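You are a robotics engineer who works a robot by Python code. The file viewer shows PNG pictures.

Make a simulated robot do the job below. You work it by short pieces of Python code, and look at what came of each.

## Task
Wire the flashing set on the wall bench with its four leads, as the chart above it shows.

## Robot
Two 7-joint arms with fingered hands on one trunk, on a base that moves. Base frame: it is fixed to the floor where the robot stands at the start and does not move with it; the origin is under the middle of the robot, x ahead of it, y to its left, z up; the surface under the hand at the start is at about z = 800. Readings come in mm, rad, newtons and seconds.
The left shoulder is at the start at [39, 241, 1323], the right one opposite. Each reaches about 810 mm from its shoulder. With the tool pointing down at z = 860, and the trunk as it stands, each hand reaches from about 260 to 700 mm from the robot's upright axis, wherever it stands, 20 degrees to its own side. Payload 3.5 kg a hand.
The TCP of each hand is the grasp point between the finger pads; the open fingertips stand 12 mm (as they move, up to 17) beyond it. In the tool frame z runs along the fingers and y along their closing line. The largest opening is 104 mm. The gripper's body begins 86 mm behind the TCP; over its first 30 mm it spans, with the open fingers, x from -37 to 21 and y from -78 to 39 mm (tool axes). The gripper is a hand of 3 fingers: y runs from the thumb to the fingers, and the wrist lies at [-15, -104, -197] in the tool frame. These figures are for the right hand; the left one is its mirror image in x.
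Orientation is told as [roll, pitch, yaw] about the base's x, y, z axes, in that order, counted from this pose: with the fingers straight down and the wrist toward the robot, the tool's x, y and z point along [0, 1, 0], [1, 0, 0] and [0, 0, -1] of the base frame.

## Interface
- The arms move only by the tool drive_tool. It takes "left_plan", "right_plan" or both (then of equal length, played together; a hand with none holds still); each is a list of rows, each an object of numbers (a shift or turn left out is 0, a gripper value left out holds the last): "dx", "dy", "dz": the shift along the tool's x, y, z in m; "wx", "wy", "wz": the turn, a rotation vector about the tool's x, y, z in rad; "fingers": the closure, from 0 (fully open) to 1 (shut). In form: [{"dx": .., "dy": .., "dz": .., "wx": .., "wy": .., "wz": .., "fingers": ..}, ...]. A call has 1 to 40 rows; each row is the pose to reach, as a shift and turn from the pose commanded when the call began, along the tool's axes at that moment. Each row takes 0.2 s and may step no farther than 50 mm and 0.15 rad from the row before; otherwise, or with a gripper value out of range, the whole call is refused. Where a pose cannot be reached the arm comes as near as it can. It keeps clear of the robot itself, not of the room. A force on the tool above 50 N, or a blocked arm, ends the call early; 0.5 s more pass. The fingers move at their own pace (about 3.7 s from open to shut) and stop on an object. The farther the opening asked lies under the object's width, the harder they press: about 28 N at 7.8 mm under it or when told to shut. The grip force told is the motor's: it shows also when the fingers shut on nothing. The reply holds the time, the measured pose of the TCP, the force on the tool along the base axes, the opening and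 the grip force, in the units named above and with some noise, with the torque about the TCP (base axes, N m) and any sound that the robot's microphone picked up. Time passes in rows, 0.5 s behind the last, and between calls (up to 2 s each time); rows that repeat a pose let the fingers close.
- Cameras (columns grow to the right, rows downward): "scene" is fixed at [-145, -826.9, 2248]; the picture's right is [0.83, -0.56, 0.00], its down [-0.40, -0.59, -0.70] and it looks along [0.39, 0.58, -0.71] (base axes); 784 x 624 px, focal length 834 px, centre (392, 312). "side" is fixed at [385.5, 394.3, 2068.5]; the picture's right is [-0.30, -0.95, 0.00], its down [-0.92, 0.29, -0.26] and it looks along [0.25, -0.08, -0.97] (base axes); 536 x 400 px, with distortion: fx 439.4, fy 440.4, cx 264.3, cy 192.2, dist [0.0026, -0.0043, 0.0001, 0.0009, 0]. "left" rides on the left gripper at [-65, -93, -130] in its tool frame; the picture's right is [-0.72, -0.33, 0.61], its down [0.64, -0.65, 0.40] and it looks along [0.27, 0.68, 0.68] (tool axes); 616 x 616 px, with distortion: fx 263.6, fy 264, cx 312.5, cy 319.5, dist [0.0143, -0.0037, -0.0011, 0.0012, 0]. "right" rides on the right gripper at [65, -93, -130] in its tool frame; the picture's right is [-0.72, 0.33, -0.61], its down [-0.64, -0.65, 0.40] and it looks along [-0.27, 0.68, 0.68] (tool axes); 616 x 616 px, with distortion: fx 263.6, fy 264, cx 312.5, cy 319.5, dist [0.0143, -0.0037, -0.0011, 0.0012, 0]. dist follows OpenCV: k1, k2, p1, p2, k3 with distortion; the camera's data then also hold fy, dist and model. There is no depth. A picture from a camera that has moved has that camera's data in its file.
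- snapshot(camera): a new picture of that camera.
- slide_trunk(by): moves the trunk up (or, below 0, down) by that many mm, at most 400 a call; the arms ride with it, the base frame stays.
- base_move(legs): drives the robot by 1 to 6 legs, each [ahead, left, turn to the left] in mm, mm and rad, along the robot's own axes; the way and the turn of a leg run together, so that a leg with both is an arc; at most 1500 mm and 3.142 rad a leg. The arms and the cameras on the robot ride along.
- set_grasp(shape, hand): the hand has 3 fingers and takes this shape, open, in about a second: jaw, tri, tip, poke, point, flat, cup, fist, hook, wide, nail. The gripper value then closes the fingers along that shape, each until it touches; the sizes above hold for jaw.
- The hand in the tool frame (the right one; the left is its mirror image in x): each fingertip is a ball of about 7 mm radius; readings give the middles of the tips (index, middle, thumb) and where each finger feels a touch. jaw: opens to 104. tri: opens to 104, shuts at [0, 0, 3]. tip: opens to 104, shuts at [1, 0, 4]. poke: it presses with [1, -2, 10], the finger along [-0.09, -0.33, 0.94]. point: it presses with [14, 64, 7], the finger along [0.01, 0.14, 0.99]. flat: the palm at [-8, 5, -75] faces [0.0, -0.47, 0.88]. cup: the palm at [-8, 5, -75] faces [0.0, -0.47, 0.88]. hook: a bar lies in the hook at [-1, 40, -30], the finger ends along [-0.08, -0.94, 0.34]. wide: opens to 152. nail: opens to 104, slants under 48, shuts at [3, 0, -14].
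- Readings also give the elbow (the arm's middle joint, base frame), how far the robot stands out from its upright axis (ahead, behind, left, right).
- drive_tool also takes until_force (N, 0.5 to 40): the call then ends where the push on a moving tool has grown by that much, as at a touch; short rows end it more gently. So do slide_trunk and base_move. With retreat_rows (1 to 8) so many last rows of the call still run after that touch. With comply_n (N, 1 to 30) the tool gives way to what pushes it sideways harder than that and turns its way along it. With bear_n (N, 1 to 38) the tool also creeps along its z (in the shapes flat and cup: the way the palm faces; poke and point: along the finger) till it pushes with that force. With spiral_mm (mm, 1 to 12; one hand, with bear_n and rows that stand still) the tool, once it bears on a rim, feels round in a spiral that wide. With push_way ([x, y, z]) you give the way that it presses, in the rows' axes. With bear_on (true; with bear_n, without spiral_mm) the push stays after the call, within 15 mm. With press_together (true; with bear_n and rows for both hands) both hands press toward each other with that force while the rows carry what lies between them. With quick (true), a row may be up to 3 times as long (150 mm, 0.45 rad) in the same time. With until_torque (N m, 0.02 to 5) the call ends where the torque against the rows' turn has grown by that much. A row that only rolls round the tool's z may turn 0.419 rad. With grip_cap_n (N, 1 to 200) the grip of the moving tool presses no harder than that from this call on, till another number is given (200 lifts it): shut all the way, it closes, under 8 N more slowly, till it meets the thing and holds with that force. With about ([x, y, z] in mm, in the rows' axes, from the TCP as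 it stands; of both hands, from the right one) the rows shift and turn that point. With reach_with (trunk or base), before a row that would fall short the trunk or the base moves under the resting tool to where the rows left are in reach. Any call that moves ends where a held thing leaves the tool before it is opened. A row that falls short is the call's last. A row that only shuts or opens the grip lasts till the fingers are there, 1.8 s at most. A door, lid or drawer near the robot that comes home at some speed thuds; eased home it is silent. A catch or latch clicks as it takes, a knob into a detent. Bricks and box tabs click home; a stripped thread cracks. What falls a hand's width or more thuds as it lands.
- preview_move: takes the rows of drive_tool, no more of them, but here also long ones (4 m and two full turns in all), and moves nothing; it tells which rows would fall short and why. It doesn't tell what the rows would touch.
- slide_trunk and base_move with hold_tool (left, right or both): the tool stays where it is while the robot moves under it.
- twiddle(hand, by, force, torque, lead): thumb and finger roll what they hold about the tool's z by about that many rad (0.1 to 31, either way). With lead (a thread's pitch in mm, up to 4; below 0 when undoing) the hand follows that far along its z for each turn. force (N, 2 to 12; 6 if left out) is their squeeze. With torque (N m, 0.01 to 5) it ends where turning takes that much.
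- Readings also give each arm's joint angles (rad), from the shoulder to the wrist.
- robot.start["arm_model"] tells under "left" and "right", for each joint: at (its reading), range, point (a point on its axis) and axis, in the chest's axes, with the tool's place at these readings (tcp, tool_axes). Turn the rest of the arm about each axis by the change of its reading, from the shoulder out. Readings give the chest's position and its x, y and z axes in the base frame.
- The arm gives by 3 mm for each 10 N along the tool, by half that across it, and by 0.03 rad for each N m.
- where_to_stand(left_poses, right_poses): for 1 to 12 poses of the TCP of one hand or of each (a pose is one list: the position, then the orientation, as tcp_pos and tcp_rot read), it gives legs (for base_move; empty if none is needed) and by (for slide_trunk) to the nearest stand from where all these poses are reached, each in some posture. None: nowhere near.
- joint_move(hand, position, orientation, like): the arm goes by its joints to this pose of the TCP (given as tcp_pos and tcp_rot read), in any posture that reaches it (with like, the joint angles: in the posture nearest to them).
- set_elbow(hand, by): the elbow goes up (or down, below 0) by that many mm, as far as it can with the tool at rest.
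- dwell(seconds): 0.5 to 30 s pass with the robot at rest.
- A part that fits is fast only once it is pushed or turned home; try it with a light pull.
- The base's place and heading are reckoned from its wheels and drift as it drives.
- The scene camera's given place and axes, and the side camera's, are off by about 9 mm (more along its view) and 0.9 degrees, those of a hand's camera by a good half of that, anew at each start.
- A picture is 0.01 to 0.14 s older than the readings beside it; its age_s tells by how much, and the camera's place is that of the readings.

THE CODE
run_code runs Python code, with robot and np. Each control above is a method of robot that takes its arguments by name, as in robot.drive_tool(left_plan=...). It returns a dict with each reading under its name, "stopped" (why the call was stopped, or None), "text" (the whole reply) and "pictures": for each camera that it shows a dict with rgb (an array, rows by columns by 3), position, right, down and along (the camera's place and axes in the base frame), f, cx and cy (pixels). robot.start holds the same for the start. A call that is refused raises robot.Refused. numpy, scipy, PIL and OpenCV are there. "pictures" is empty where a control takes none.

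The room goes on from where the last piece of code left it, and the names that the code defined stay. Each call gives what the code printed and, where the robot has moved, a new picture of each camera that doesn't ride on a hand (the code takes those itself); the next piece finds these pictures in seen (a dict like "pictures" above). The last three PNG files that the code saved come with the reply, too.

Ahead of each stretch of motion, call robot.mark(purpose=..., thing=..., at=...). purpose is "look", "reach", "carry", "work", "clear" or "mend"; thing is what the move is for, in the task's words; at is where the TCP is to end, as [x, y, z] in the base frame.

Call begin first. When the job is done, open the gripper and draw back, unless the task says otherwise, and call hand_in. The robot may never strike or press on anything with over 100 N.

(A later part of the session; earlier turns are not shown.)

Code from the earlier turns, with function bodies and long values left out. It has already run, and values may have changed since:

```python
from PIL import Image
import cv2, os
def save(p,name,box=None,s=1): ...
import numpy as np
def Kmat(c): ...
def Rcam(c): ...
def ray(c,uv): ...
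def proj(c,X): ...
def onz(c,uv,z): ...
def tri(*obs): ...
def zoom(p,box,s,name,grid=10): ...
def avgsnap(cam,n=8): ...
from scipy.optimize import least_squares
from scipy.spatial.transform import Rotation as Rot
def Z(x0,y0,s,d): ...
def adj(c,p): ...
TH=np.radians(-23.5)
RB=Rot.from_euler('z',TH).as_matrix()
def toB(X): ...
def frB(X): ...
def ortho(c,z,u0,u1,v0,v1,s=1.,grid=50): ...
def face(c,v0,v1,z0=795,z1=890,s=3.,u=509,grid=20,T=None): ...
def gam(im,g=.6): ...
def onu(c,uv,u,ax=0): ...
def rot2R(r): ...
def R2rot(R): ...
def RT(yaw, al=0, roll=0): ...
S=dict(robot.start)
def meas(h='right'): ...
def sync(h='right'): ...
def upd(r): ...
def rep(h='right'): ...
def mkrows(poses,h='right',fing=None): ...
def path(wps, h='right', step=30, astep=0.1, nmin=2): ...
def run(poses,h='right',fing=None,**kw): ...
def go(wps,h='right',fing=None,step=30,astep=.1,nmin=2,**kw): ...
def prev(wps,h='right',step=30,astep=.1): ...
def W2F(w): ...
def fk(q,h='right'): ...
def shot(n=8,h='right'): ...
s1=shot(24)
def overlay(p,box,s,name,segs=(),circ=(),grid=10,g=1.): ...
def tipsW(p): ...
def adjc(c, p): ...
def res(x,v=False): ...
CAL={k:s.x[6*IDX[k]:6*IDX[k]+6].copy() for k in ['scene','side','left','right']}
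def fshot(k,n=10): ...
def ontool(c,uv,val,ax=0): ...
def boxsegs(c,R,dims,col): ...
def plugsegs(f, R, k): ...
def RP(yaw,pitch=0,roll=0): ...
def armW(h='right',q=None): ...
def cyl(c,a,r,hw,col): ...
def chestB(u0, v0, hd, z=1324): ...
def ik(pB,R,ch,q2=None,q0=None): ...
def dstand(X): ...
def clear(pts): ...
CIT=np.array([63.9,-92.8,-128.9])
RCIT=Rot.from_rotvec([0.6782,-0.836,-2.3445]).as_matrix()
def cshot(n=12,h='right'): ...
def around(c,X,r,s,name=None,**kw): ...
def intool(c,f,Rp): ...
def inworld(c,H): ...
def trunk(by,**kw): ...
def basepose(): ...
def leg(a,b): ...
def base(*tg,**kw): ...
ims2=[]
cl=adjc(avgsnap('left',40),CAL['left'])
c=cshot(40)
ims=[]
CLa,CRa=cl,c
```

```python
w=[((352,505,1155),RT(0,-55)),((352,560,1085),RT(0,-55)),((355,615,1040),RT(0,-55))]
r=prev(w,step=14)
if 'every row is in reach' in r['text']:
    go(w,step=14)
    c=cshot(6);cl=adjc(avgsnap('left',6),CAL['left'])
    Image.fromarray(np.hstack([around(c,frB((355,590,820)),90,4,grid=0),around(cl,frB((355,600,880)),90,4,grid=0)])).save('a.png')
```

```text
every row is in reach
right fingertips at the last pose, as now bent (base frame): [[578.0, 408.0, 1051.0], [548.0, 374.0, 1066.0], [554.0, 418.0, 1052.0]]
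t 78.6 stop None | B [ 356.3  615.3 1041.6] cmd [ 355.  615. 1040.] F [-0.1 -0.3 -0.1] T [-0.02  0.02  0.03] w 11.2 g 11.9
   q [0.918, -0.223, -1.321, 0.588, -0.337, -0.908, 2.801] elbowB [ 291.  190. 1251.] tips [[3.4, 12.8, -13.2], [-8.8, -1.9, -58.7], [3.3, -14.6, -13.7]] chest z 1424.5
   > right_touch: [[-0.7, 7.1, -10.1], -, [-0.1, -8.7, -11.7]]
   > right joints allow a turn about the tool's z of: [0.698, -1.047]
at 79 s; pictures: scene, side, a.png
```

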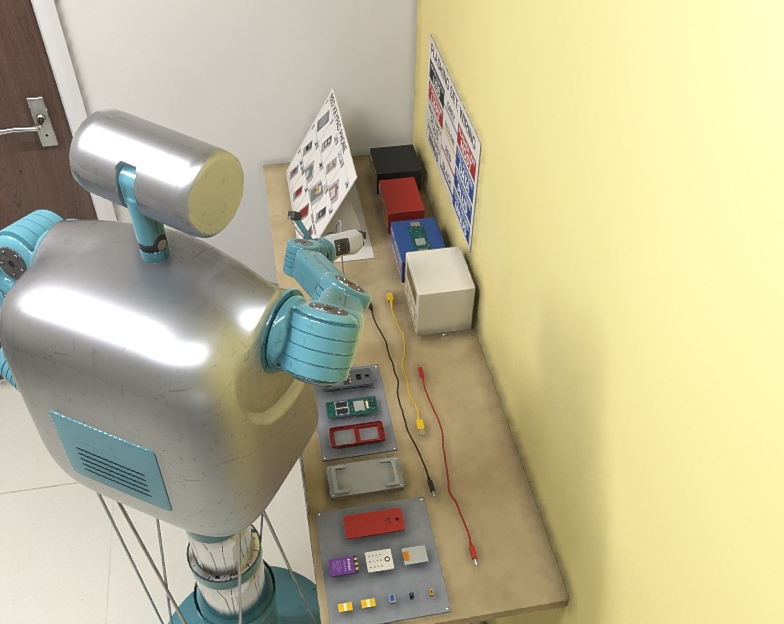

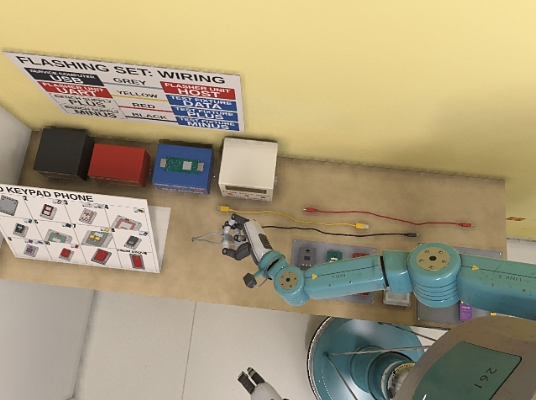

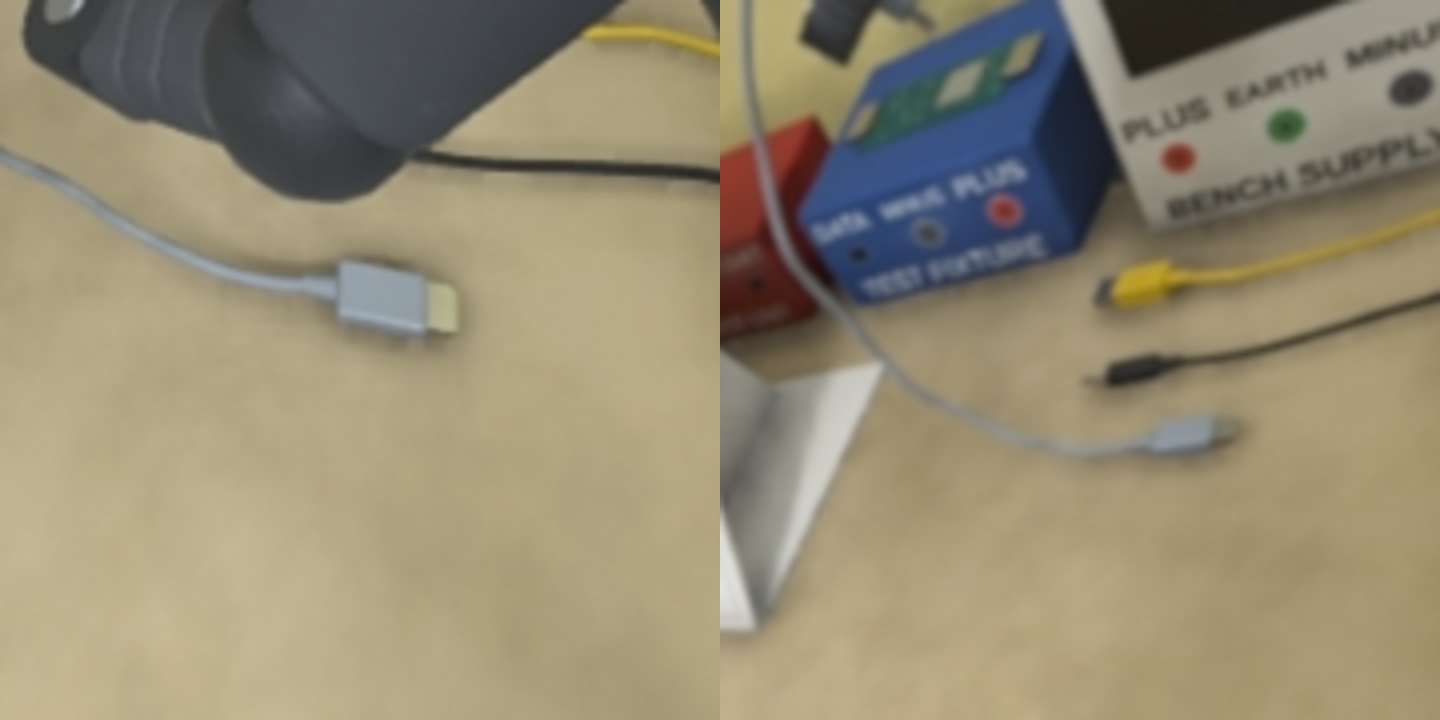

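```python
print(toB(onz(c,proj(c,frB((355,590,820)))+np.array([385-360,300-360])/4,807)))
base((27,300,55),hold_tool='right')
w=[((420,680,1005),RT(50,-22)),((455,725,950),RT(95,4))]
r=prev(w,step=16,astep=.09)
if 'every row is in reach' in r['text'] and not S['stopped']:
    go(w,step=16,astep=.09)
    c=cshot(10);cl=adjc(avgsnap('left',10),CAL['left'])
    Image.fromarray(np.hstack([c['rgb'],cl['rgb']])).resize((1848,924),Image.LANCZOS).save('b.png')
```

```text
[375.737 586.587 807.   ]
t 83.9 stop None | B [ 356.8  616.9 1040.7] cmd [ 356.8  616.9 1040.7] F [-0.1  0.1  0.3] T [-0.01 -0.02  0.03] w 11.3 g 12.1
   q [0.559, 0.531, -1.414, 1.906, -0.48, -1.452, 2.78] elbowB [ 426.  229. 1192.] tips [[3.4, 12.8, -13.2], [-8.8, -1.9, -58.7], [1.6, -13.5, -15.0]] chest z 1423.7
   > right_touch: [[-0.1, 7.2, -10.6], -, [0.1, -9.3, -10.8]]
   base [ 23.4 300.3  55. ] left B [  31.  712. 1061.] out [467.0, 240.0, 398.0, 430.0]
every row is in reach
right fingertips at the last pose, as now bent (base frame): [[706.0, 495.0, 964.0], [710.0, 479.0, 1009.0], [699.0, 470.0, 965.0]]
t 89.1 stop None | B [456.2 722.9 950.3] cmd [455. 725. 950.] F [ 0.6 -0.2 -0.9] T [-0.02 -0.03  0.  ] w 11.3 g 12.0
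   q [1.185, 0.222, -1.894, 0.724, 1.686, -0.358, -0.234] elbowB [ 426.  384. 1299.] tips [[3.4, 12.8, -13.2], [-8.8, -1.9, -58.7], [1.6, -13.5, -15.0]] chest z 1422.6
   > right_touch: [[0.0, 6.9, -9.9], -, [-0.2, -9.4, -10.8]]
   > right joints allow a turn about the tool's z of: [0.0, 0.0]
at 89 s; pictures: scene, side, b.png
```

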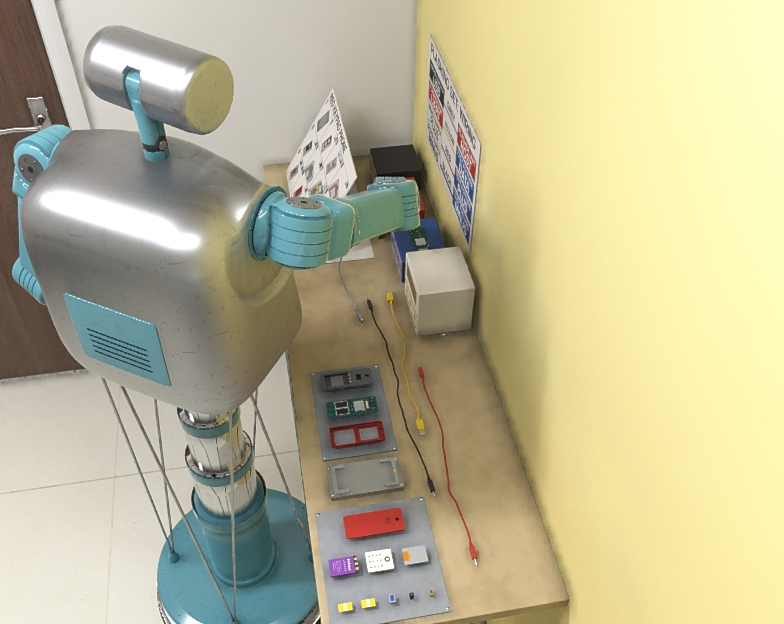

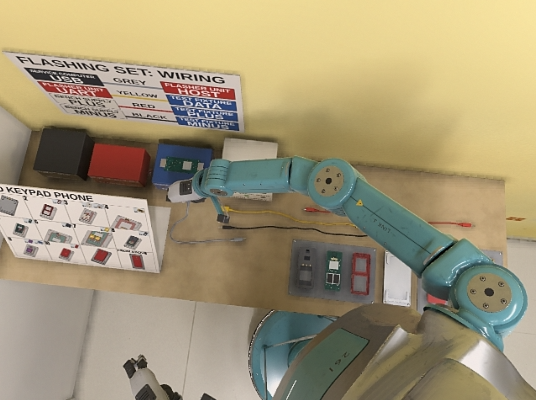

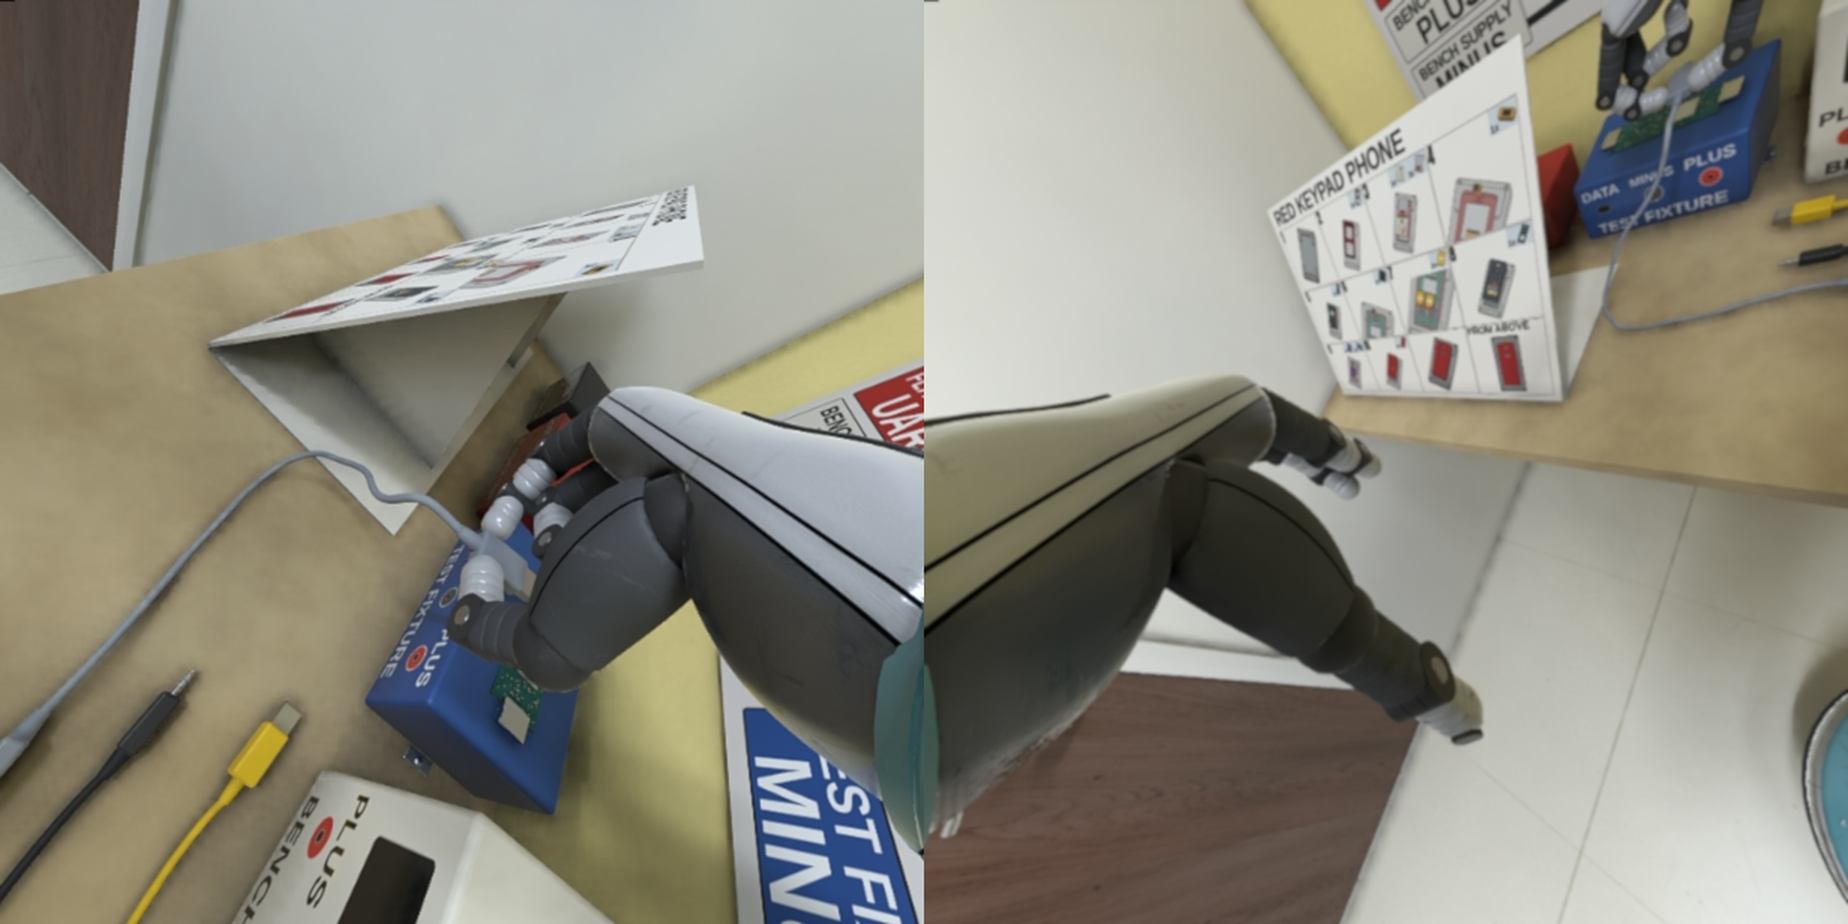

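```python
CRb,CLb=c,cl
RB0=RB.copy();OFF=np.zeros(3)
def toB(X): return np.array(X,float)@RB          # vectors
def frB(X): return np.array(X,float)@RB.T
def pB_(X): return (np.array(X,float)-OFF)@RB    # points
def pW(X): return np.array(X,float)@RB.T+OFF
BOX=dict(w=[511,641.5,508.5,655.5,936],b=[511,627,693.5,850.5,873],r=[511,609,889,1036,872],k=[511,638,1066,1192,872])
ST=dict(v0=802,v1=1217,a=(267.5,807),b=(418.6,1063),ub=457,g=[882,1137],gf=(443,822),gt=(386,1003))
def model_edges():
    E=[]
    for k,(u0,u1,v0,v1,z) in BOX.items():
        T=[(u0,v0,z),(u0,v1,z),(u1,v1,z),(u1,v0,z)]
        E+=[(T[i],T[(i+1)%4]) for i in range(4)]
        E+=[((u0,v,802),(u0,v,z)) for v in (v0,v1)]+[((u0,v0,801),(u0,v1,801))]
    a,b=ST['a'],ST['b'];v0,v1=ST['v0'],ST['v1']
    E+=[((a[0],v,a[1]),(b[0],v,b[1])) for v in (v0,v1)]+[((p[0],v0,p[1]),(p[0],v1,p[1])) for p in (a,b)]
    E+=[((275,v0,802),(ST['ub'],v0,802)),((ST['ub'],v0,803),(ST['ub'],v1,803))]
    E+=[((202,-186,800),(203,1268,800))]
    for (u0,u1,v0,v1) in [(243.5,402.3,192.5,436),(214,431.5,-170,74.5)]:
        T=[(u0,v0,802),(u0,v1,802),(u1,v1,802),(u1,v0,802)];E+=[(T[i],T[(i+1)%4]) for i in range(4)]
    return np.array(E,float)
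def visible(o,X):
    ok=np.ones(len(X),bool);D=X-o
    for (u0,u1,v0,v1,z) in BOX.values():
        lo=np.array([u0+1.5,v0+1.5,790]);hi=np.array([u1-1.5,v1-1.5,z-1.5])
        t1=(lo-o)/(D+1e-9);t2=(hi-o)/(D+1e-9);tn=np.minimum(t1,t2).max(1);tf=np.maximum(t1,t2).min(1)
        ok&=~((tn<tf)&(tn<1)&(tf>0))
    a,b=np.array(ST['a']),np.array(ST['b']);n=np.array([b[1]-a[1],0,a[0]-b[0]])
    t=((np.array([a[0],0,a[1]])-o)@n)/(D@n+1e-9);Y=o+D*t[:,None]
    ok&=~((t>0)&(t<.98)&(Y[:,1]>ST['v0']-4)&(Y[:,1]<ST['v1']+4)&(Y[:,2]>800)&(Y[:,2]<b[1]+4))
    return ok
HM=np.zeros((616,616),np.uint8);cv2.fillPoly(HM,[np.array([(616,290),(490,265),(410,248),(345,290),(312,340),(290,410),(345,468),(400,465),(450,425),(520,500),(616,580)])],1)
HMASK=dict(right=HM,left=np.roll(HM[:,::-1],15,1)|HM[:,::-1])
from scipy.ndimage import map_coordinates,gaussian_filter
def setframe(x):
    global RB,OFF,TH
    piv=np.array([500,800,0.]);Rn=RB@Rot.from_euler('z',x[2]).as_matrix()
    OFF=pW(piv+[x[0],x[1],0])-Rn@piv;RB=Rn;TH=np.arctan2(RB[1,0],RB[0,0])
def locate(cams,rng=(9,6,4,3),apply=True,x0=(0,0,0),near=1e9):
    E=model_edges();piv=np.array([500,800,0.]);x=np.array(x0,float)
    Tf=lambda X,x:pW((X-piv)@Rot.from_euler('z',x[2]).as_matrix().T+piv+[x[0],x[1],0])
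    XS=[];DS=[]
    for a,b in E:
        L_=np.linalg.norm(b-a);n=int(L_/8);t=np.linspace(6/L_,1-6/L_,n)[:,None];XS.append(a+t*(b-a));DS.append(np.tile((b-a)/L_,(n,1)))
    XS=np.vstack(XS);DS=np.vstack(DS)
    for r_ in rng:
        M=[]
        for h,c in cams:
            o=pB_(c['position']);uv=proj(c,Tf(XS,x));ok=visible(o,XS)&(uv>12).all(1)&(uv<603).all(1)&(np.linalg.norm(XS-o,axis=1)<near)
            ii=np.where(ok)[0];ii=ii[HMASK[h][uv[ii,1].astype(int),uv[ii,0].astype(int)]==0]
            if len(ii)<3: continue
            u=uv[ii];d=proj(c,Tf(XS[ii]+DS[ii],x))-u;d/=np.linalg.norm(d,axis=1)[:,None];n=np.c_[-d[:,1],d[:,0]]
            s=np.arange(-r_,r_+.01,.25);Q=u[:,None]+s[None,:,None]*n[:,None];img=gaussian_filter(np.sqrt(c['rgb'].astype(float)),(.6,.6,0))
            I=np.stack([sum(map_coordinates(img[...,k],[Q[...,1]+j*d[:,1:2],Q[...,0]+j*d[:,0:1]],order=3) for j in (-1,0,1))/3 for k in range(3)],-1)
            G=np.linalg.norm(np.gradient(I,.25,axis=1),axis=2);j=(G*np.exp(-.5*(s/r_)**2)).argmax(1);g=G[np.arange(len(j)),j];k=(g>.4)&(j>0)&(j<len(s)-1)
            M.append((c,XS[ii][k],(u+s[j][:,None]*n)[k],n[k]))
        f=lambda x:np.concatenate([((np.atleast_2d(proj(c,Tf(X,x)))-u)*n).sum(1) for c,X,u,n in M if len(X)])
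        x=least_squares(f,x,loss='cauchy',f_scale=max(.8,r_/5),x_scale=[1,1,.003]).x
    e=f(x);print('locate du,dv,deg',x[:2].round(1),np.degrees(x[2]).round(2),'n',len(e),'med',np.median(abs(e)).round(2))
    if apply: setframe(x)
    return x
def msegs():
    o=[]
    for a,b in list(model_edges())+[(np.array([ST['gf'][0],v,ST['gf'][1]]),np.array([ST['gt'][0],v,ST['gt'][1]])) for v in ST['g']]:
        n=int(np.linalg.norm(b-a)/20)+1
        for i in range(n): o.append((pW(a+(b-a)*i/n),pW(a+(b-a)*(i+.5)/n),(0,255,0)))
    return o
def mshow(c,s=2,name=None,box=(0,0,616,616),g=.8):
    return overlay(c,box,s,name,[x for x in msegs() if abs(proj(c,x[0])).max()<1500 and abs(proj(c,x[1])).max()<1500],grid=0,g=g)
# points-aware versions of the helpers
def go(wps,h='right',fing=None,step=30,astep=.1,nmin=2,**kw): return run(path([(pW(p),R) for p,R in wps],h,step,astep,nmin),h,fing,**kw)
def prev(wps,h='right',step=30,astep=.1):
    r=robot.preview_move(**{h+'_plan':mkrows(path([(pW(p),R) for p,R in wps],h,step,astep),h)});ok='every row is in reach' in r['text']
    if not ok: print(r['text'])
    return ok
def basepose():
    x,y,h=S['robot x, y, heading'];b=pB_((x,y,0));return b[0],b[1],np.degrees(h-TH)
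def rep(h='right'):
    p,R=meas(h)
    print('t',S['time'],'B',pB_(p).round(1),'F',toB(S[h+'_contact_force']).round(1),'w',S[h+'_width'],'g',S[h+'_gripper_force'],'q',np.round(S[h+'_joint angles'],2),'elb',pB_(S[h+'_elbow']).round(0),'cz',S['chest position'][2])
    known=('time','left_','right_tcp','right_contact_force:','right_ft','right_width','right_gripper','right_shape','right_fingertips','right_joint','right_elbow','trunk','robot x','stands','chest','right joints allow')
    for l in S['text'].split('\n'):
        if l.startswith('right_mean'): print('   > meanF B',toB(S['right_mean force']).round(1))
        elif not l.startswith(known): print('   >',l[:260])
def fshot(k,n=10):
    c=adjc(avgsnap(k,n),CAL[k]);M=RB@RB0.T;c['position']=M@c['position']+OFF
    for a in ('right','down','along'): c[a]=M@c[a]
    return c
def face(c,v0,v1,z0=795,z1=890,s=3.,u=511,grid=20,_f=face): return _f(c,v0,v1,z0,z1,s,u,grid,T=pW)
def onu(c,uv,u,ax=0):
    p=pB_(c['position']);d=toB(ray(c,uv));return p+d*(u-p[ax])/d[ax]
locate([('right',c),('left',cl)],rng=(14,10,6,4,3));locate([('right',c)],apply=False);locate([('left',cl)],apply=False);print(basepose())
mshow(c,2,'a.png');
sc=fshot('scene',4);b=basepose()
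sg=[s_ for z,r_ in [(780,150),(780,175),(1000,170),(250,190)] for s_ in cyl(pW((b[0],b[1],z)),np.array([0,0,1.]),r_,0,(255,0,0) if z==780 else (0,0,255))]
overlay(sc,(40,300,340,624),3,'b.png',sg,grid=20);
```

```text
locate du,dv,deg [ 3. -1.] -0.69 n 853 med 0.67
locate du,dv,deg [1.2 0.9] 0.09 n 435 med 0.44
locate du,dv,deg [-1.6 -1.6] 0.26 n 412 med 0.25
(np.float64(26.498300977403506), np.float64(295.4728560037516), np.float64(55.64893775853665))
at 89 s; pictures: a.png, b.png
```

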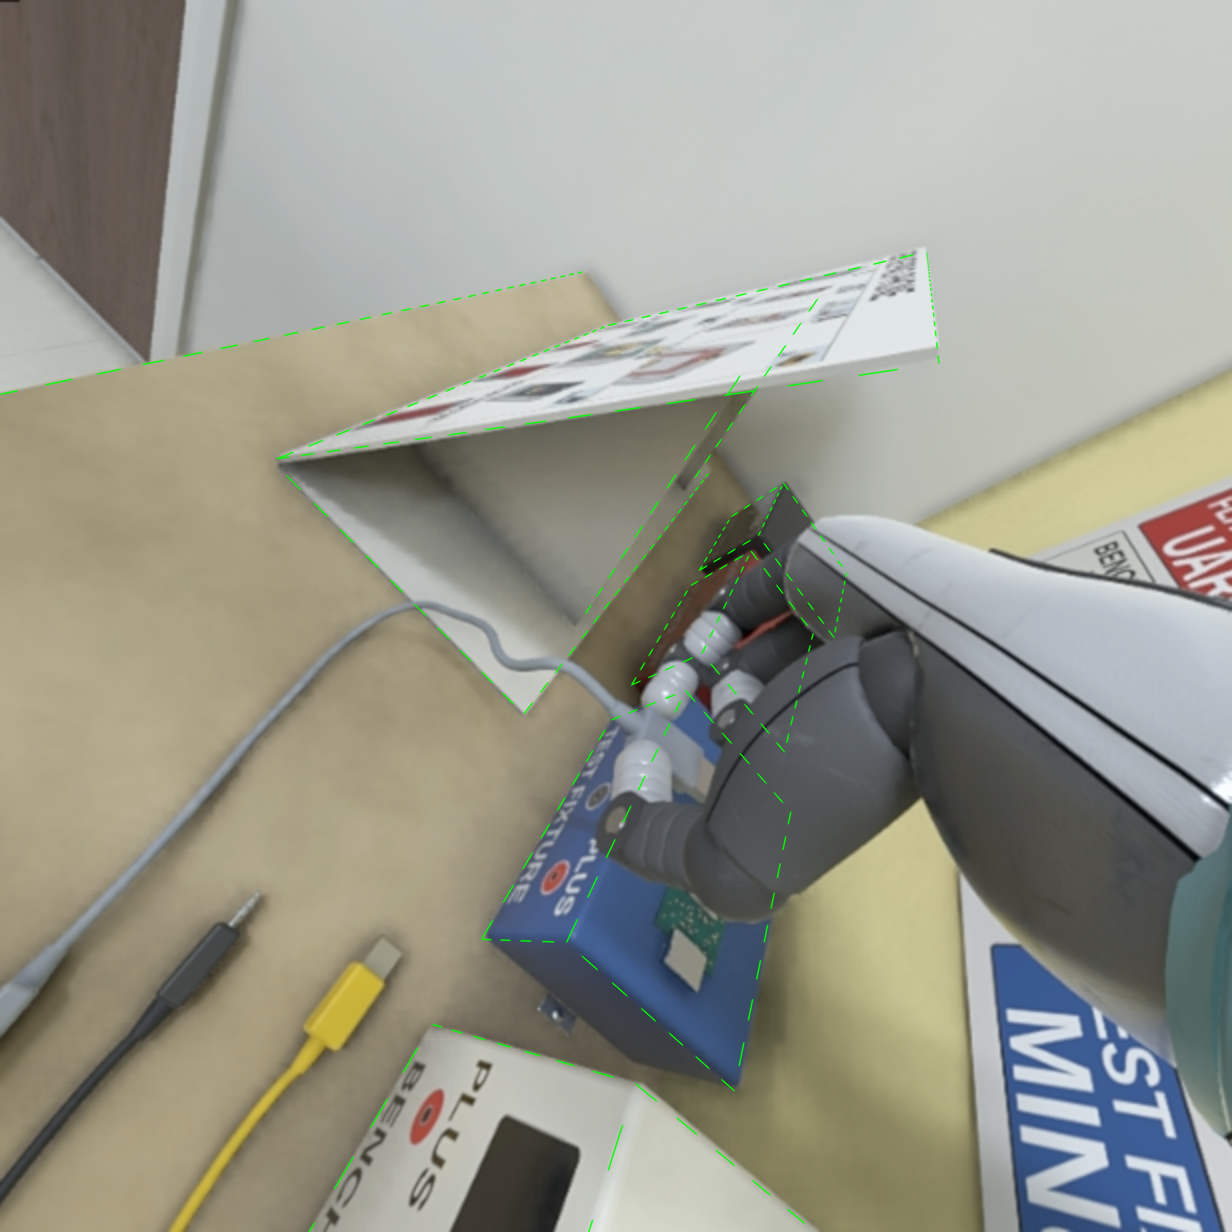

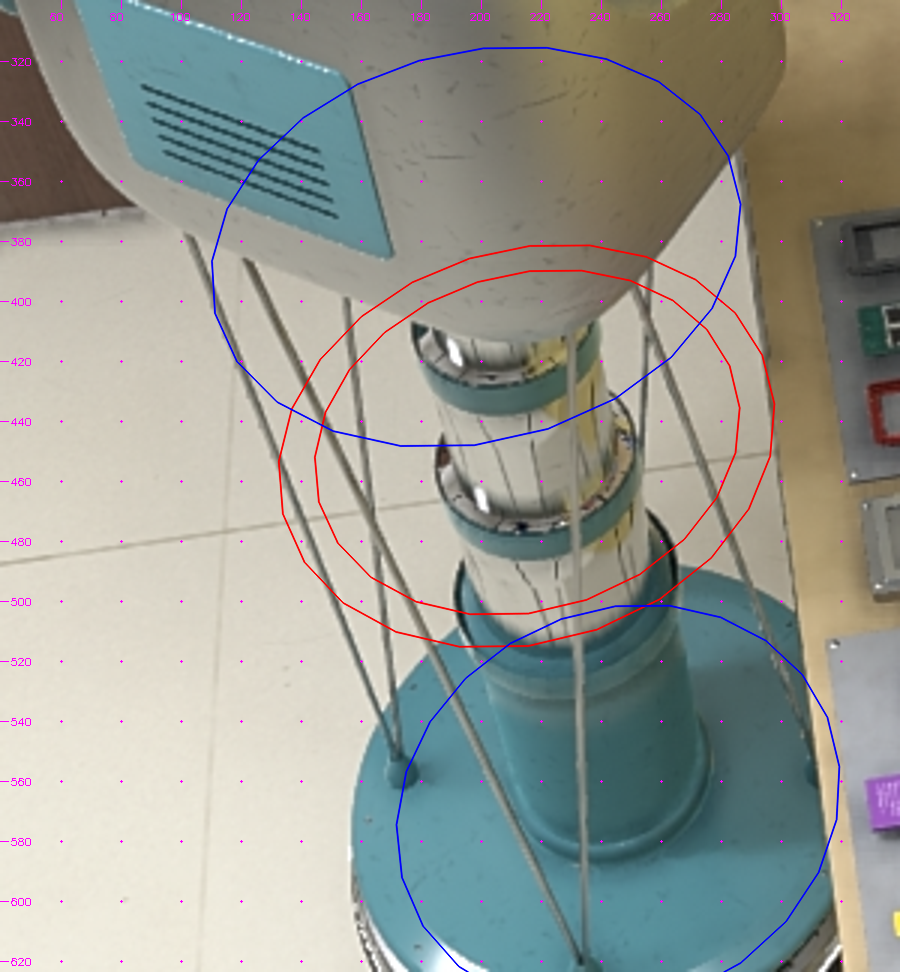

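```python
print('gusset',onu(c,(288,312),804,2),onu(c,(377,195),882,1),onu(c,(338,241),882,1),onu(c,(293,306),882,1))
base((25,610,90),hold_tool='right')
c=cshot(10)
locate([('right',c)],rng=(14,10,6,4,3));print(basepose(),pB_(c['tcp'][0]));mshow(c,1,'a.png');
```

```text
gusset [447.714 885.669 804.   ] [398.21  882.    995.669] [409.793 882.    937.28 ] [443.323 882.    823.147]
t 90.2 B [454.6 725.2 951.7] F [-0.3  0.2  0.5] w 11.3 g 11.6 q [ 1.26  0.3  -2.06  0.89  1.56 -0.27  0.04] elb [ 451.  395. 1312.] cz 1423.9
   > right_touch: [[-0.3, 7.0, -10.3], -, [-0.1, -8.8, -10.6]]
   > cut short: leg 1
   base [ 31.  307.6  57. ] left B [  18.  723. 1061.] out [625.0, 240.0, 398.0, 381.0]
locate du,dv,deg [ 0.4 -0.3] 0.17 n 437 med 0.58
(np.float64(29.183888689989054), np.float64(309.3378176878494), np.float64(56.79681655184063)) [452.072 724.475 949.997]
at 91 s; pictures: scene, side, a.png
```

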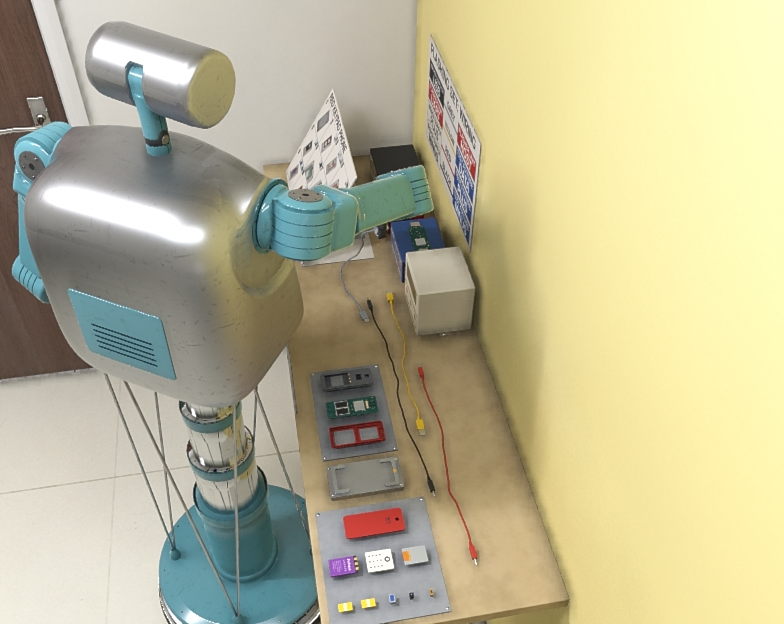

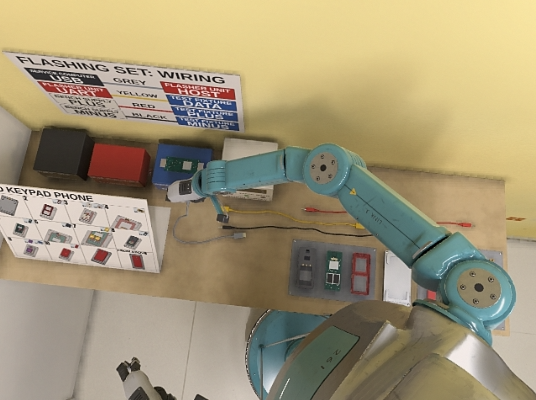

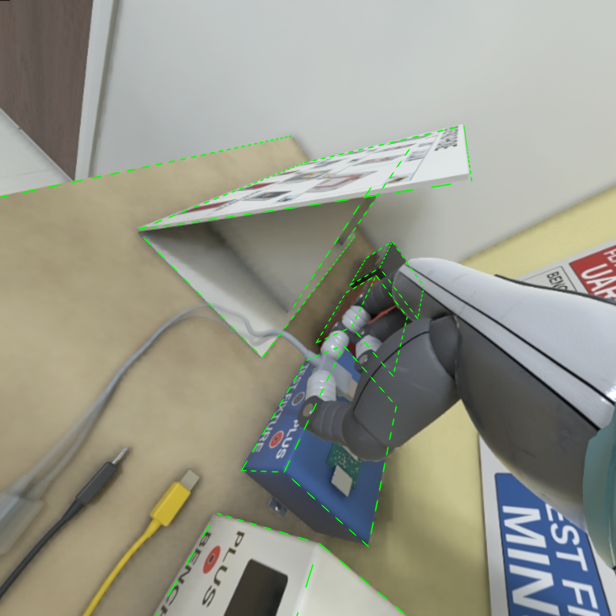

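```python
ST.update(gf=(445,822),gt=(396,1010),g=[884,1135])
for hd,z,v0 in [(70,1324,565),(70,1324,590),(70,1290,540)]:
    for q2 in (-.9,-1.2,-1.5):
        q,e,pts=ik((481,1011,827),RT(90,4),chestB(28,v0,hd,z),q2)
        print(hd,z,v0,q.round(2),round(e,1),pts[1].round(),pts[3].round(),clear(pts))
upd(robot.set_elbow(hand='right',by=-80));sync();rep()
base((28,565,70),hold_tool='right')
```

```text
70 1324 565 [ 0.73  0.53 -0.9   1.02  0.8  -0.63  0.  ] 0.0 [ 267.  518. 1323.] [ 455.  645. 1122.] (12, 121)
70 1324 565 [ 0.85  0.59 -1.2   1.02  0.9  -0.53  0.16] 0.0 [ 267.  518. 1323.] [ 472.  654. 1146.] (20, 127)
70 1324 565 [ 0.99  0.62 -1.5   1.02  0.97 -0.43  0.32] 0.0 [ 267.  518. 1323.] [ 482.  667. 1170.] (23, 133)
70 1324 590 [ 0.66  0.61 -0.9   1.16  0.76 -0.65  0.08] 0.0 [ 267.  543. 1323.] [ 469.  644. 1120.] (18, 125)
70 1324 590 [ 0.81  0.68 -1.2   1.16  0.82 -0.54  0.26] 0.0 [ 267.  543. 1323.] [ 487.  654. 1147.] (25, 132)
70 1324 590 [ 0.96  0.71 -1.5   1.16  0.84 -0.45  0.45] 0.0 [ 267.  543. 1323.] [ 498.  669. 1172.] (27, 138)
70 1290 540 [ 0.81  0.51 -0.9   1.01  0.82 -0.71 -0.  ] 0.0 [ 267.  493. 1289.] [ 456.  639. 1102.] (13, 121)
70 1290 540 [ 0.93  0.57 -1.2   1.01  0.94 -0.61  0.14] 0.0 [ 267.  493. 1289.] [ 472.  646. 1126.] (19, 126)
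70 1290 540 [ 1.07  0.6  -1.5   1.01  1.04 -0.5   0.27] 0.0 [ 267.  493. 1289.] [ 482.  657. 1151.] (23, 131)
t 92.5 B [452.5 724.6 949.6] F [0.  0.4 0.1] w 11.3 g 11.9 q [ 0.86  0.29 -1.07  0.89  0.96 -0.67 -0.24] elb [ 425.  361. 1236.] cz 1423.6
   > right_touch: [[0.4, 6.7, -10.3], -, [0.6, -8.5, -10.7]]
t 98.2 B [452.4 725.9 950.6] F [-0.5 -0.2  0. ] w 11.3 g 11.5 q [-0.22  1.29 -0.64  2.01  0.23 -0.43  0.75] elb [ 529.  412. 1322.] cz 1423.9
   > right_touch: [[-0.4, 7.2, -8.9], -, [0.3, -8.8, -11.8]]
   base [ 22.7 568.3  69.7] left B [ -77.  970. 1062.] out [416.0, 240.0, 398.0, 597.0]
at 98 s; pictures: scene, side
```

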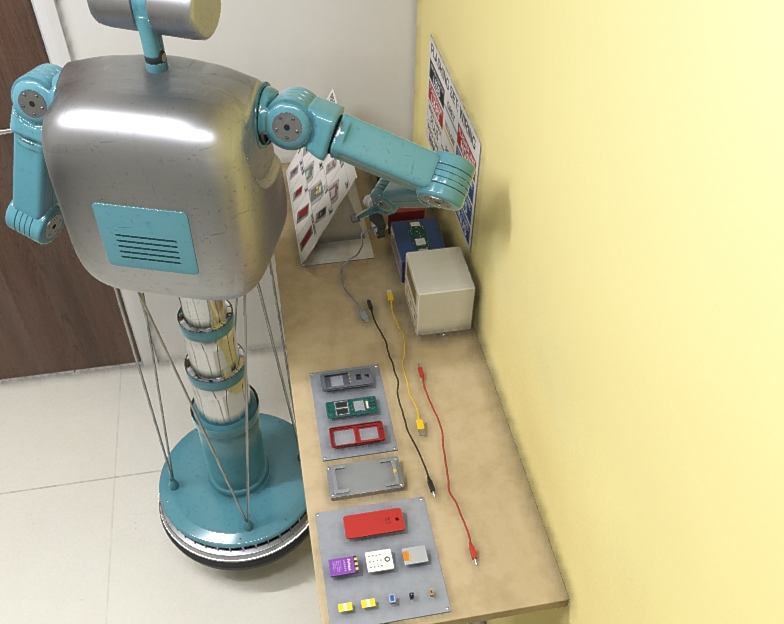

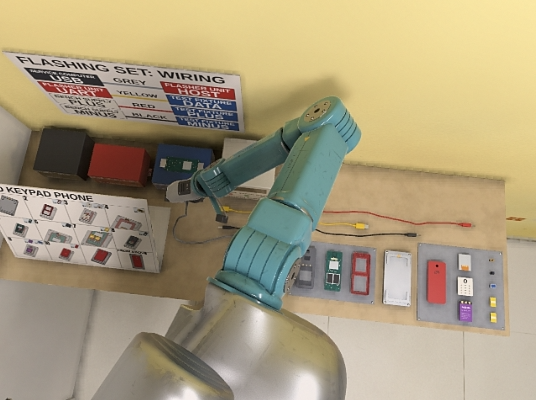

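```python
trunk(-100)
c=cshot(16)
locate([('right',c)],rng=(16,12,8,6,4,3));print(basepose(),pB_(c['tcp'][0]));mshow(c,2,'a.png');CRc=c
```

```text
t 99.9 B [452.6 724.6 850.8] F [ 0.1 -0.2 -0.2] w 11.3 g 11.6 q [-0.38  1.25 -0.44  2.04  0.26 -0.44  0.66] elb [ 524.  403. 1213.] cz 1323.9
   > right_touch: [[-0.2, 7.1, -9.8], -, [0.1, -8.8, -10.9]]
locate du,dv,deg [ 1.6 -1.8] -0.67 n 343 med 0.57
(np.float64(23.750973655458512), np.float64(564.5729445056094), np.float64(70.4109224714461)) [451.258 726.099 850.74 ]
at 100 s; pictures: scene, side, a.png
```

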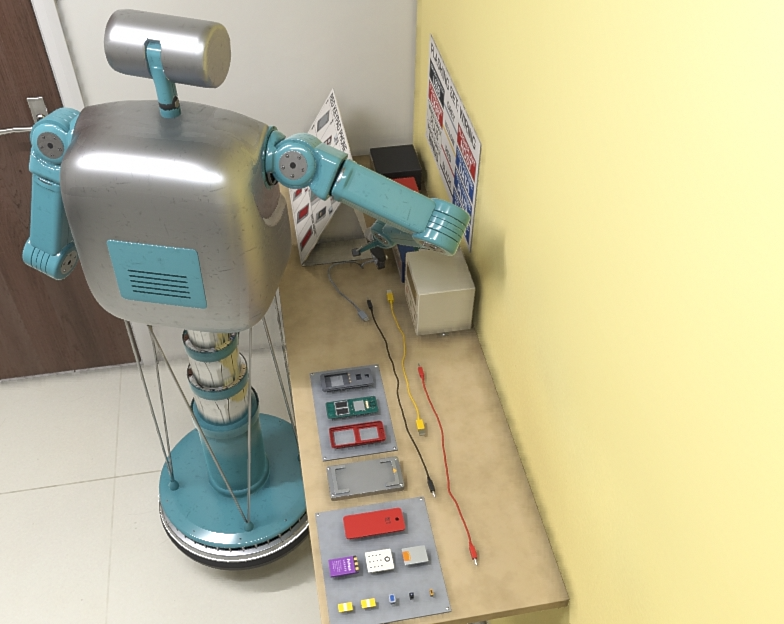

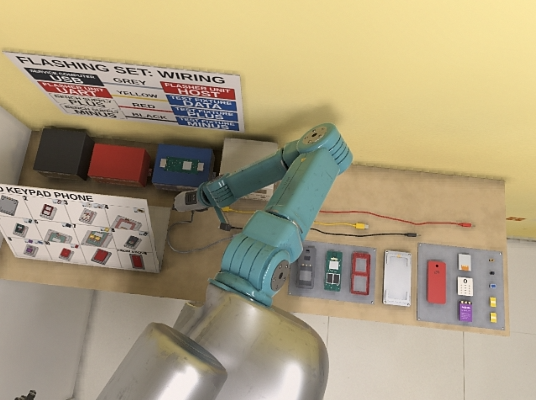

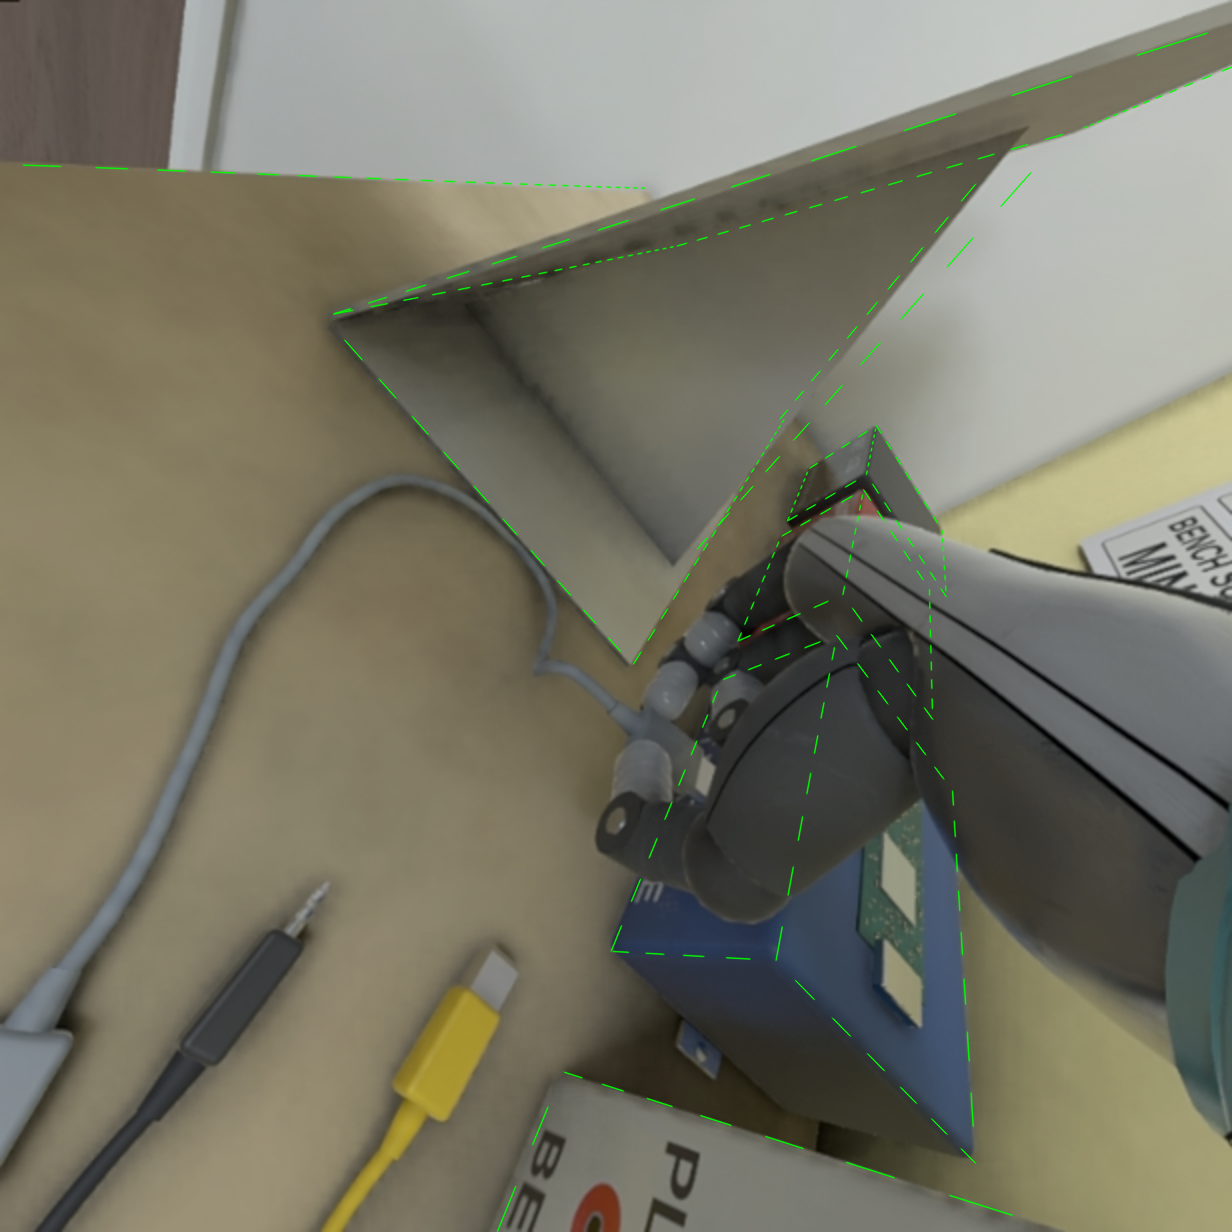

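```python
g=onu(c,(338,283),803.5,2);print(g,onu(c,(513,64),g[1],1),onu(c,(400,208),g[1],1),onu(c,(232,151),803.5,2))
def fitplug(c,k,pts,lines=(),H0=None,sig=(3,1,1,4,4,2),extra=()):
    # pts: (plug coords, pixel); plug coords: x toward nose from the body's front, y left, z up
    H0=H0 or (np.array([-17.,0,-10]),np.array([[-.998,0,-.07],[0,1,0],[.07,0,-.998]]))
    def mk(x): return H0[0]+x[:3],H0[1]@Rot.from_euler('ZYX',x[3:],degrees=True).as_matrix()
    def f(x):
        o,R=inworld(c,mk(x));r=list(x/np.array(sig))
        for X,uv in pts: r+=list((proj(c,o+R@X)-uv)/.5)
        for cc,X,uv in extra: r+=list((proj(cc,o+R@X)-uv)/.5)
        for X,uv in lines:
            a=proj(c,o+R@X);b=proj(c,o+R@(np.array(X)+[1,0,0]));d=(b-a)/np.linalg.norm(b-a);r.append(((uv[0]-a[0])*d[1]-(uv[1]-a[1])*d[0])/.4)
        return r
    s=least_squares(f,np.zeros(6));print('fit',s.x.round(1),'cost',round(s.cost,1),mk(s.x)[0]);return mk(s.x)
H=(np.array([-17.,0,-10]),np.array([[-.998,0,-.07],[0,1,0],[.07,0,-.998]]))
Image.fromarray(np.hstack([overlay(k,(295,335,370,410),8,None,sg,g=.7) for k,sg in [(CRa,()),(c,()),(c,plugsegs(*inworld(c,H),'grey'))]])).save('a.png')
```

```text
[447.772 884.133 803.5  ] [ 387.372  884.133 1003.758] [418.666 884.133 905.104] [272.203 883.774 803.5  ]
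at 100 s; pictures: a.png
```

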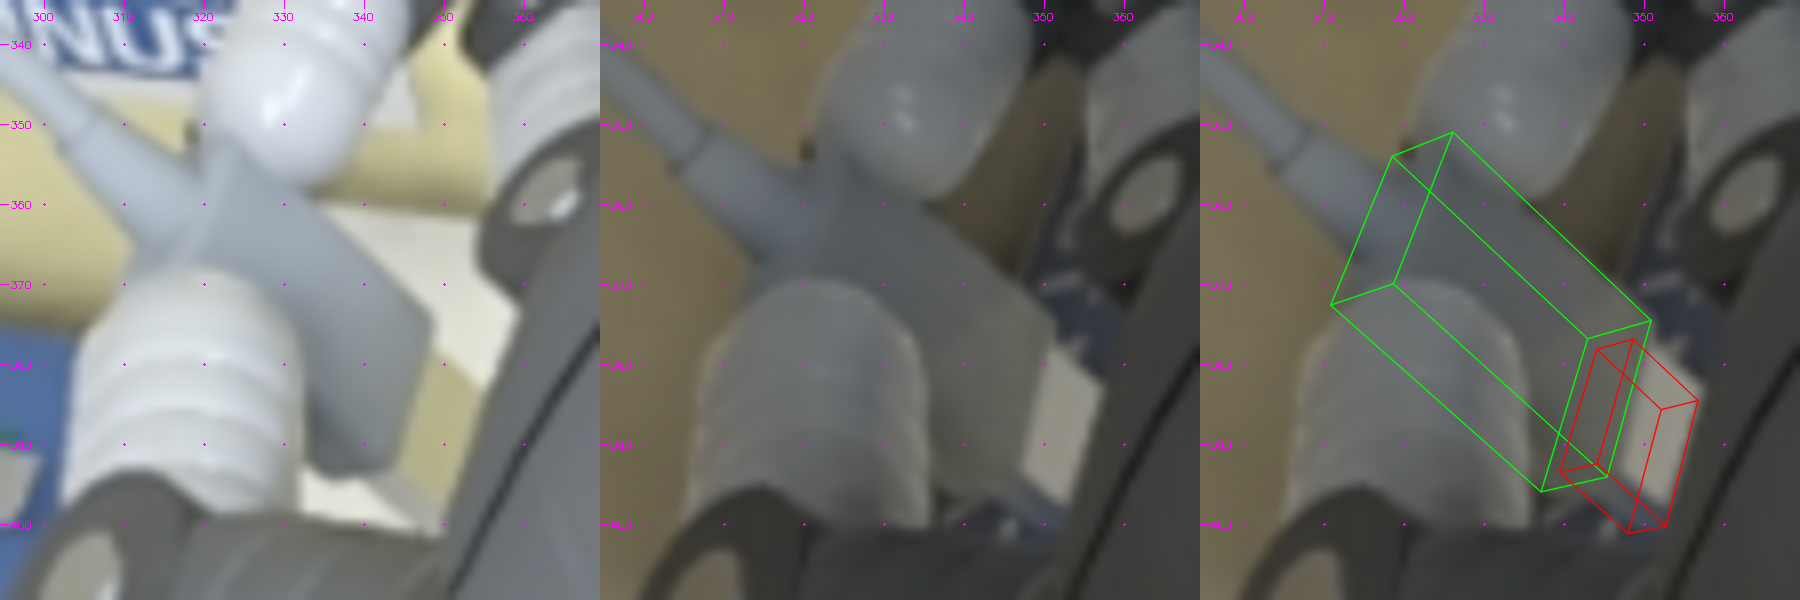

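```python
ST.update(gf=(446,815),gt=(388,1004),g=[885.5,1133.5])
SIL=np.zeros((616,616),np.uint8);cv2.fillPoly(SIL,[(np.array([(1232,600),(990,548),(850,514),(800,535),(715,590),(645,680),(610,715),(612,790),(594,830),(620,865),(685,882),(740,922),(790,895),(915,790),(960,890),(1060,970),(1165,1000),(1232,1140)])/2).astype(np.int32)],1)
from scipy.ndimage import distance_transform_edt
SD=distance_transform_edt(SIL==0)-distance_transform_edt(SIL==1)
def vcam(p,R,ref=None):
    c=dict(ref or s1);c['position']=pW(p)+R@CIT;c['right'],c['down'],c['along']=RCIT@R.T;c['tcp']=(pW(p),R);return adjc(c,CAL['right'])
def vis(p,R,X):
    u,v=proj(vcam(p,R),pW(X));return round(SD[int(v),int(u)]) if 0<u<615 and 0<v<615 else None
SPH=dict(cam=((67,-100,-137),17),stalk=((35,-85,-147),10),wrist=((-15,-104,-197),40),flange=((-15,-62,-141),38),palm=((-5,-20,-100),28),knuck=((-3,25,-72),24),thenar=((2,-45,-60),18),
 tIP=((2,-42,-15),10),iPIP=((7,48,-38),10),iDIP=((4,30,-20),9),mPIP=((-11,26,-28),8),mDIP=((-9,0,-38),7),nose=((-23.5,0,-9.5),2.5))
def dobs(X):
    d=dict(stand=dstand(X)[0],table=X[2]-800,wall=650-X[0],side=1268-X[1])
    for k,(u0,u1,v0,v1,z) in BOX.items():
        e=np.array([max(u0-X[0],X[0]-u1),max(v0-X[1],X[1]-v1),X[2]-z]);d['box'+k]=np.linalg.norm(np.maximum(e,0))+min(e.max(),0)
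    tri_=np.array([(270,803),(448,803),(388,1004)],np.float32);a=max(0,-cv2.pointPolygonTest(tri_,(float(X[0]),float(X[2])),True))
    d['gus']=min(np.hypot(a,max(0,abs(X[1]-g)-2)) for g in ST['g']);return d
def hclear(p,R,n=3,skip=()):
    o=[]
    for k,(t,r) in SPH.items():
        if k in skip: continue
        for a,d in dobs(np.array(p)+toB(R@np.array(t))).items(): o.append((round(d-r),k,a))
    return sorted(o)[:n]
def pclear(w,n=4,skip=(),step=8):
    best={}
    for p,R in path([(pW(p),R) for p,R in w],step=step,astep=.03):
        for d,k,a in hclear(pB_(p),R,8,skip): best[k,a]=min(best.get((k,a),1e9),d)
    return sorted((d,k) for k,d in best.items())[:n]
for p,R in [((476,800,840),RT(90,0)),((476,860,840),RT(90,0)),((478,940,845),RT(100,0)),((483,1011,880),RT(105,0)),((483,1035,870),RT(105,0)),((480,1040,860),RT(100,0)),((480,1045,845),RT(95,0)),((479,1011,827),RT(90,4)),((494,1011,827),RT(90,4))]:
    q,e,pts=ik(p,R,chestB(*basepose(),1324),-1.1)
    print(p,[vis(p,R,(511,v,836)) for v in (915,963,1011,1104,1166)],hclear(p,R),q.round(1),round(e),clear(pts))
```

```text
(476, 800, 840) [-16, 2, 17, 42, 54] [(9, 'nose', 'boxb'), (16, 'mPIP', 'boxb'), (19, 'mDIP', 'boxb')] [ 0.4  1.2 -1.1  1.8  0.5 -0.4  0.7] 0 (92, 311)
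(476, 860, 840) [-37, -21, -2, 26, 42] [(12, 'nose', 'boxb'), (16, 'mPIP', 'boxr'), (21, 'mDIP', 'boxb')] [ 0.5  1.1 -1.1  1.7  0.7 -0.5  0.5] 0 (50, 273)
(478, 940, 845) [6, -44, -42, -21, -8] [(7, 'nose', 'boxr'), (18, 'tIP', 'boxr'), (19, 'mPIP', 'boxr')] [ 0.7  0.8 -1.1  1.3  1.2 -0.5 -0.1] 0 (52, 203)
(483, 1011, 880) [164, 62, -4, -28, -27] [(16, 'nose', 'boxr'), (20, 'tIP', 'boxr'), (27, 'cam', 'stand')] [ 0.9  0.7 -1.1  1.   1.4 -0.7 -0.5] 0 (63, 145)
(483, 1035, 870) [None, 104, 19, -33, -30] [(8, 'nose', 'boxr'), (13, 'tIP', 'boxr'), (24, 'nose', 'boxk')] [ 1.   0.5 -1.1  0.8  1.5 -0.7 -0.6] 0 (53, 113)
(480, 1040, 860) [None, 110, 16, -34, -26] [(9, 'nose', 'boxr'), (16, 'tIP', 'boxr'), (21, 'mPIP', 'boxk')] [ 0.9  0.5 -1.1  0.8  1.4 -0.6 -0.5] 0 (40, 106)
(480, 1045, 845) [None, 119, 16, -35, -21] [(11, 'nose', 'boxr'), (14, 'mPIP', 'boxk'), (18, 'nose', 'boxk')] [ 0.9  0.5 -1.1  0.7  1.3 -0.6 -0.4] 0 (27, 95)
(479, 1011, 827) [151, 31, -45, -25, 2] [(7, 'cam', 'gus'), (7, 'nose', 'boxr'), (15, 'mPIP', 'boxr')] [ 0.8  0.6 -1.1  1.   0.9 -0.6  0.1] 0 (16, 124)
(494, 1011, 827) [152, 26, -37, -10, 14] [(-8, 'nose', 'boxr'), (0, 'mPIP', 'boxr'), (4, 'mDIP', 'boxr')] [ 0.8  0.6 -1.1  1.   1.  -0.5  0. ] 0 (25, 124)
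at 100 s; pictures: none, as the robot has not moved
```

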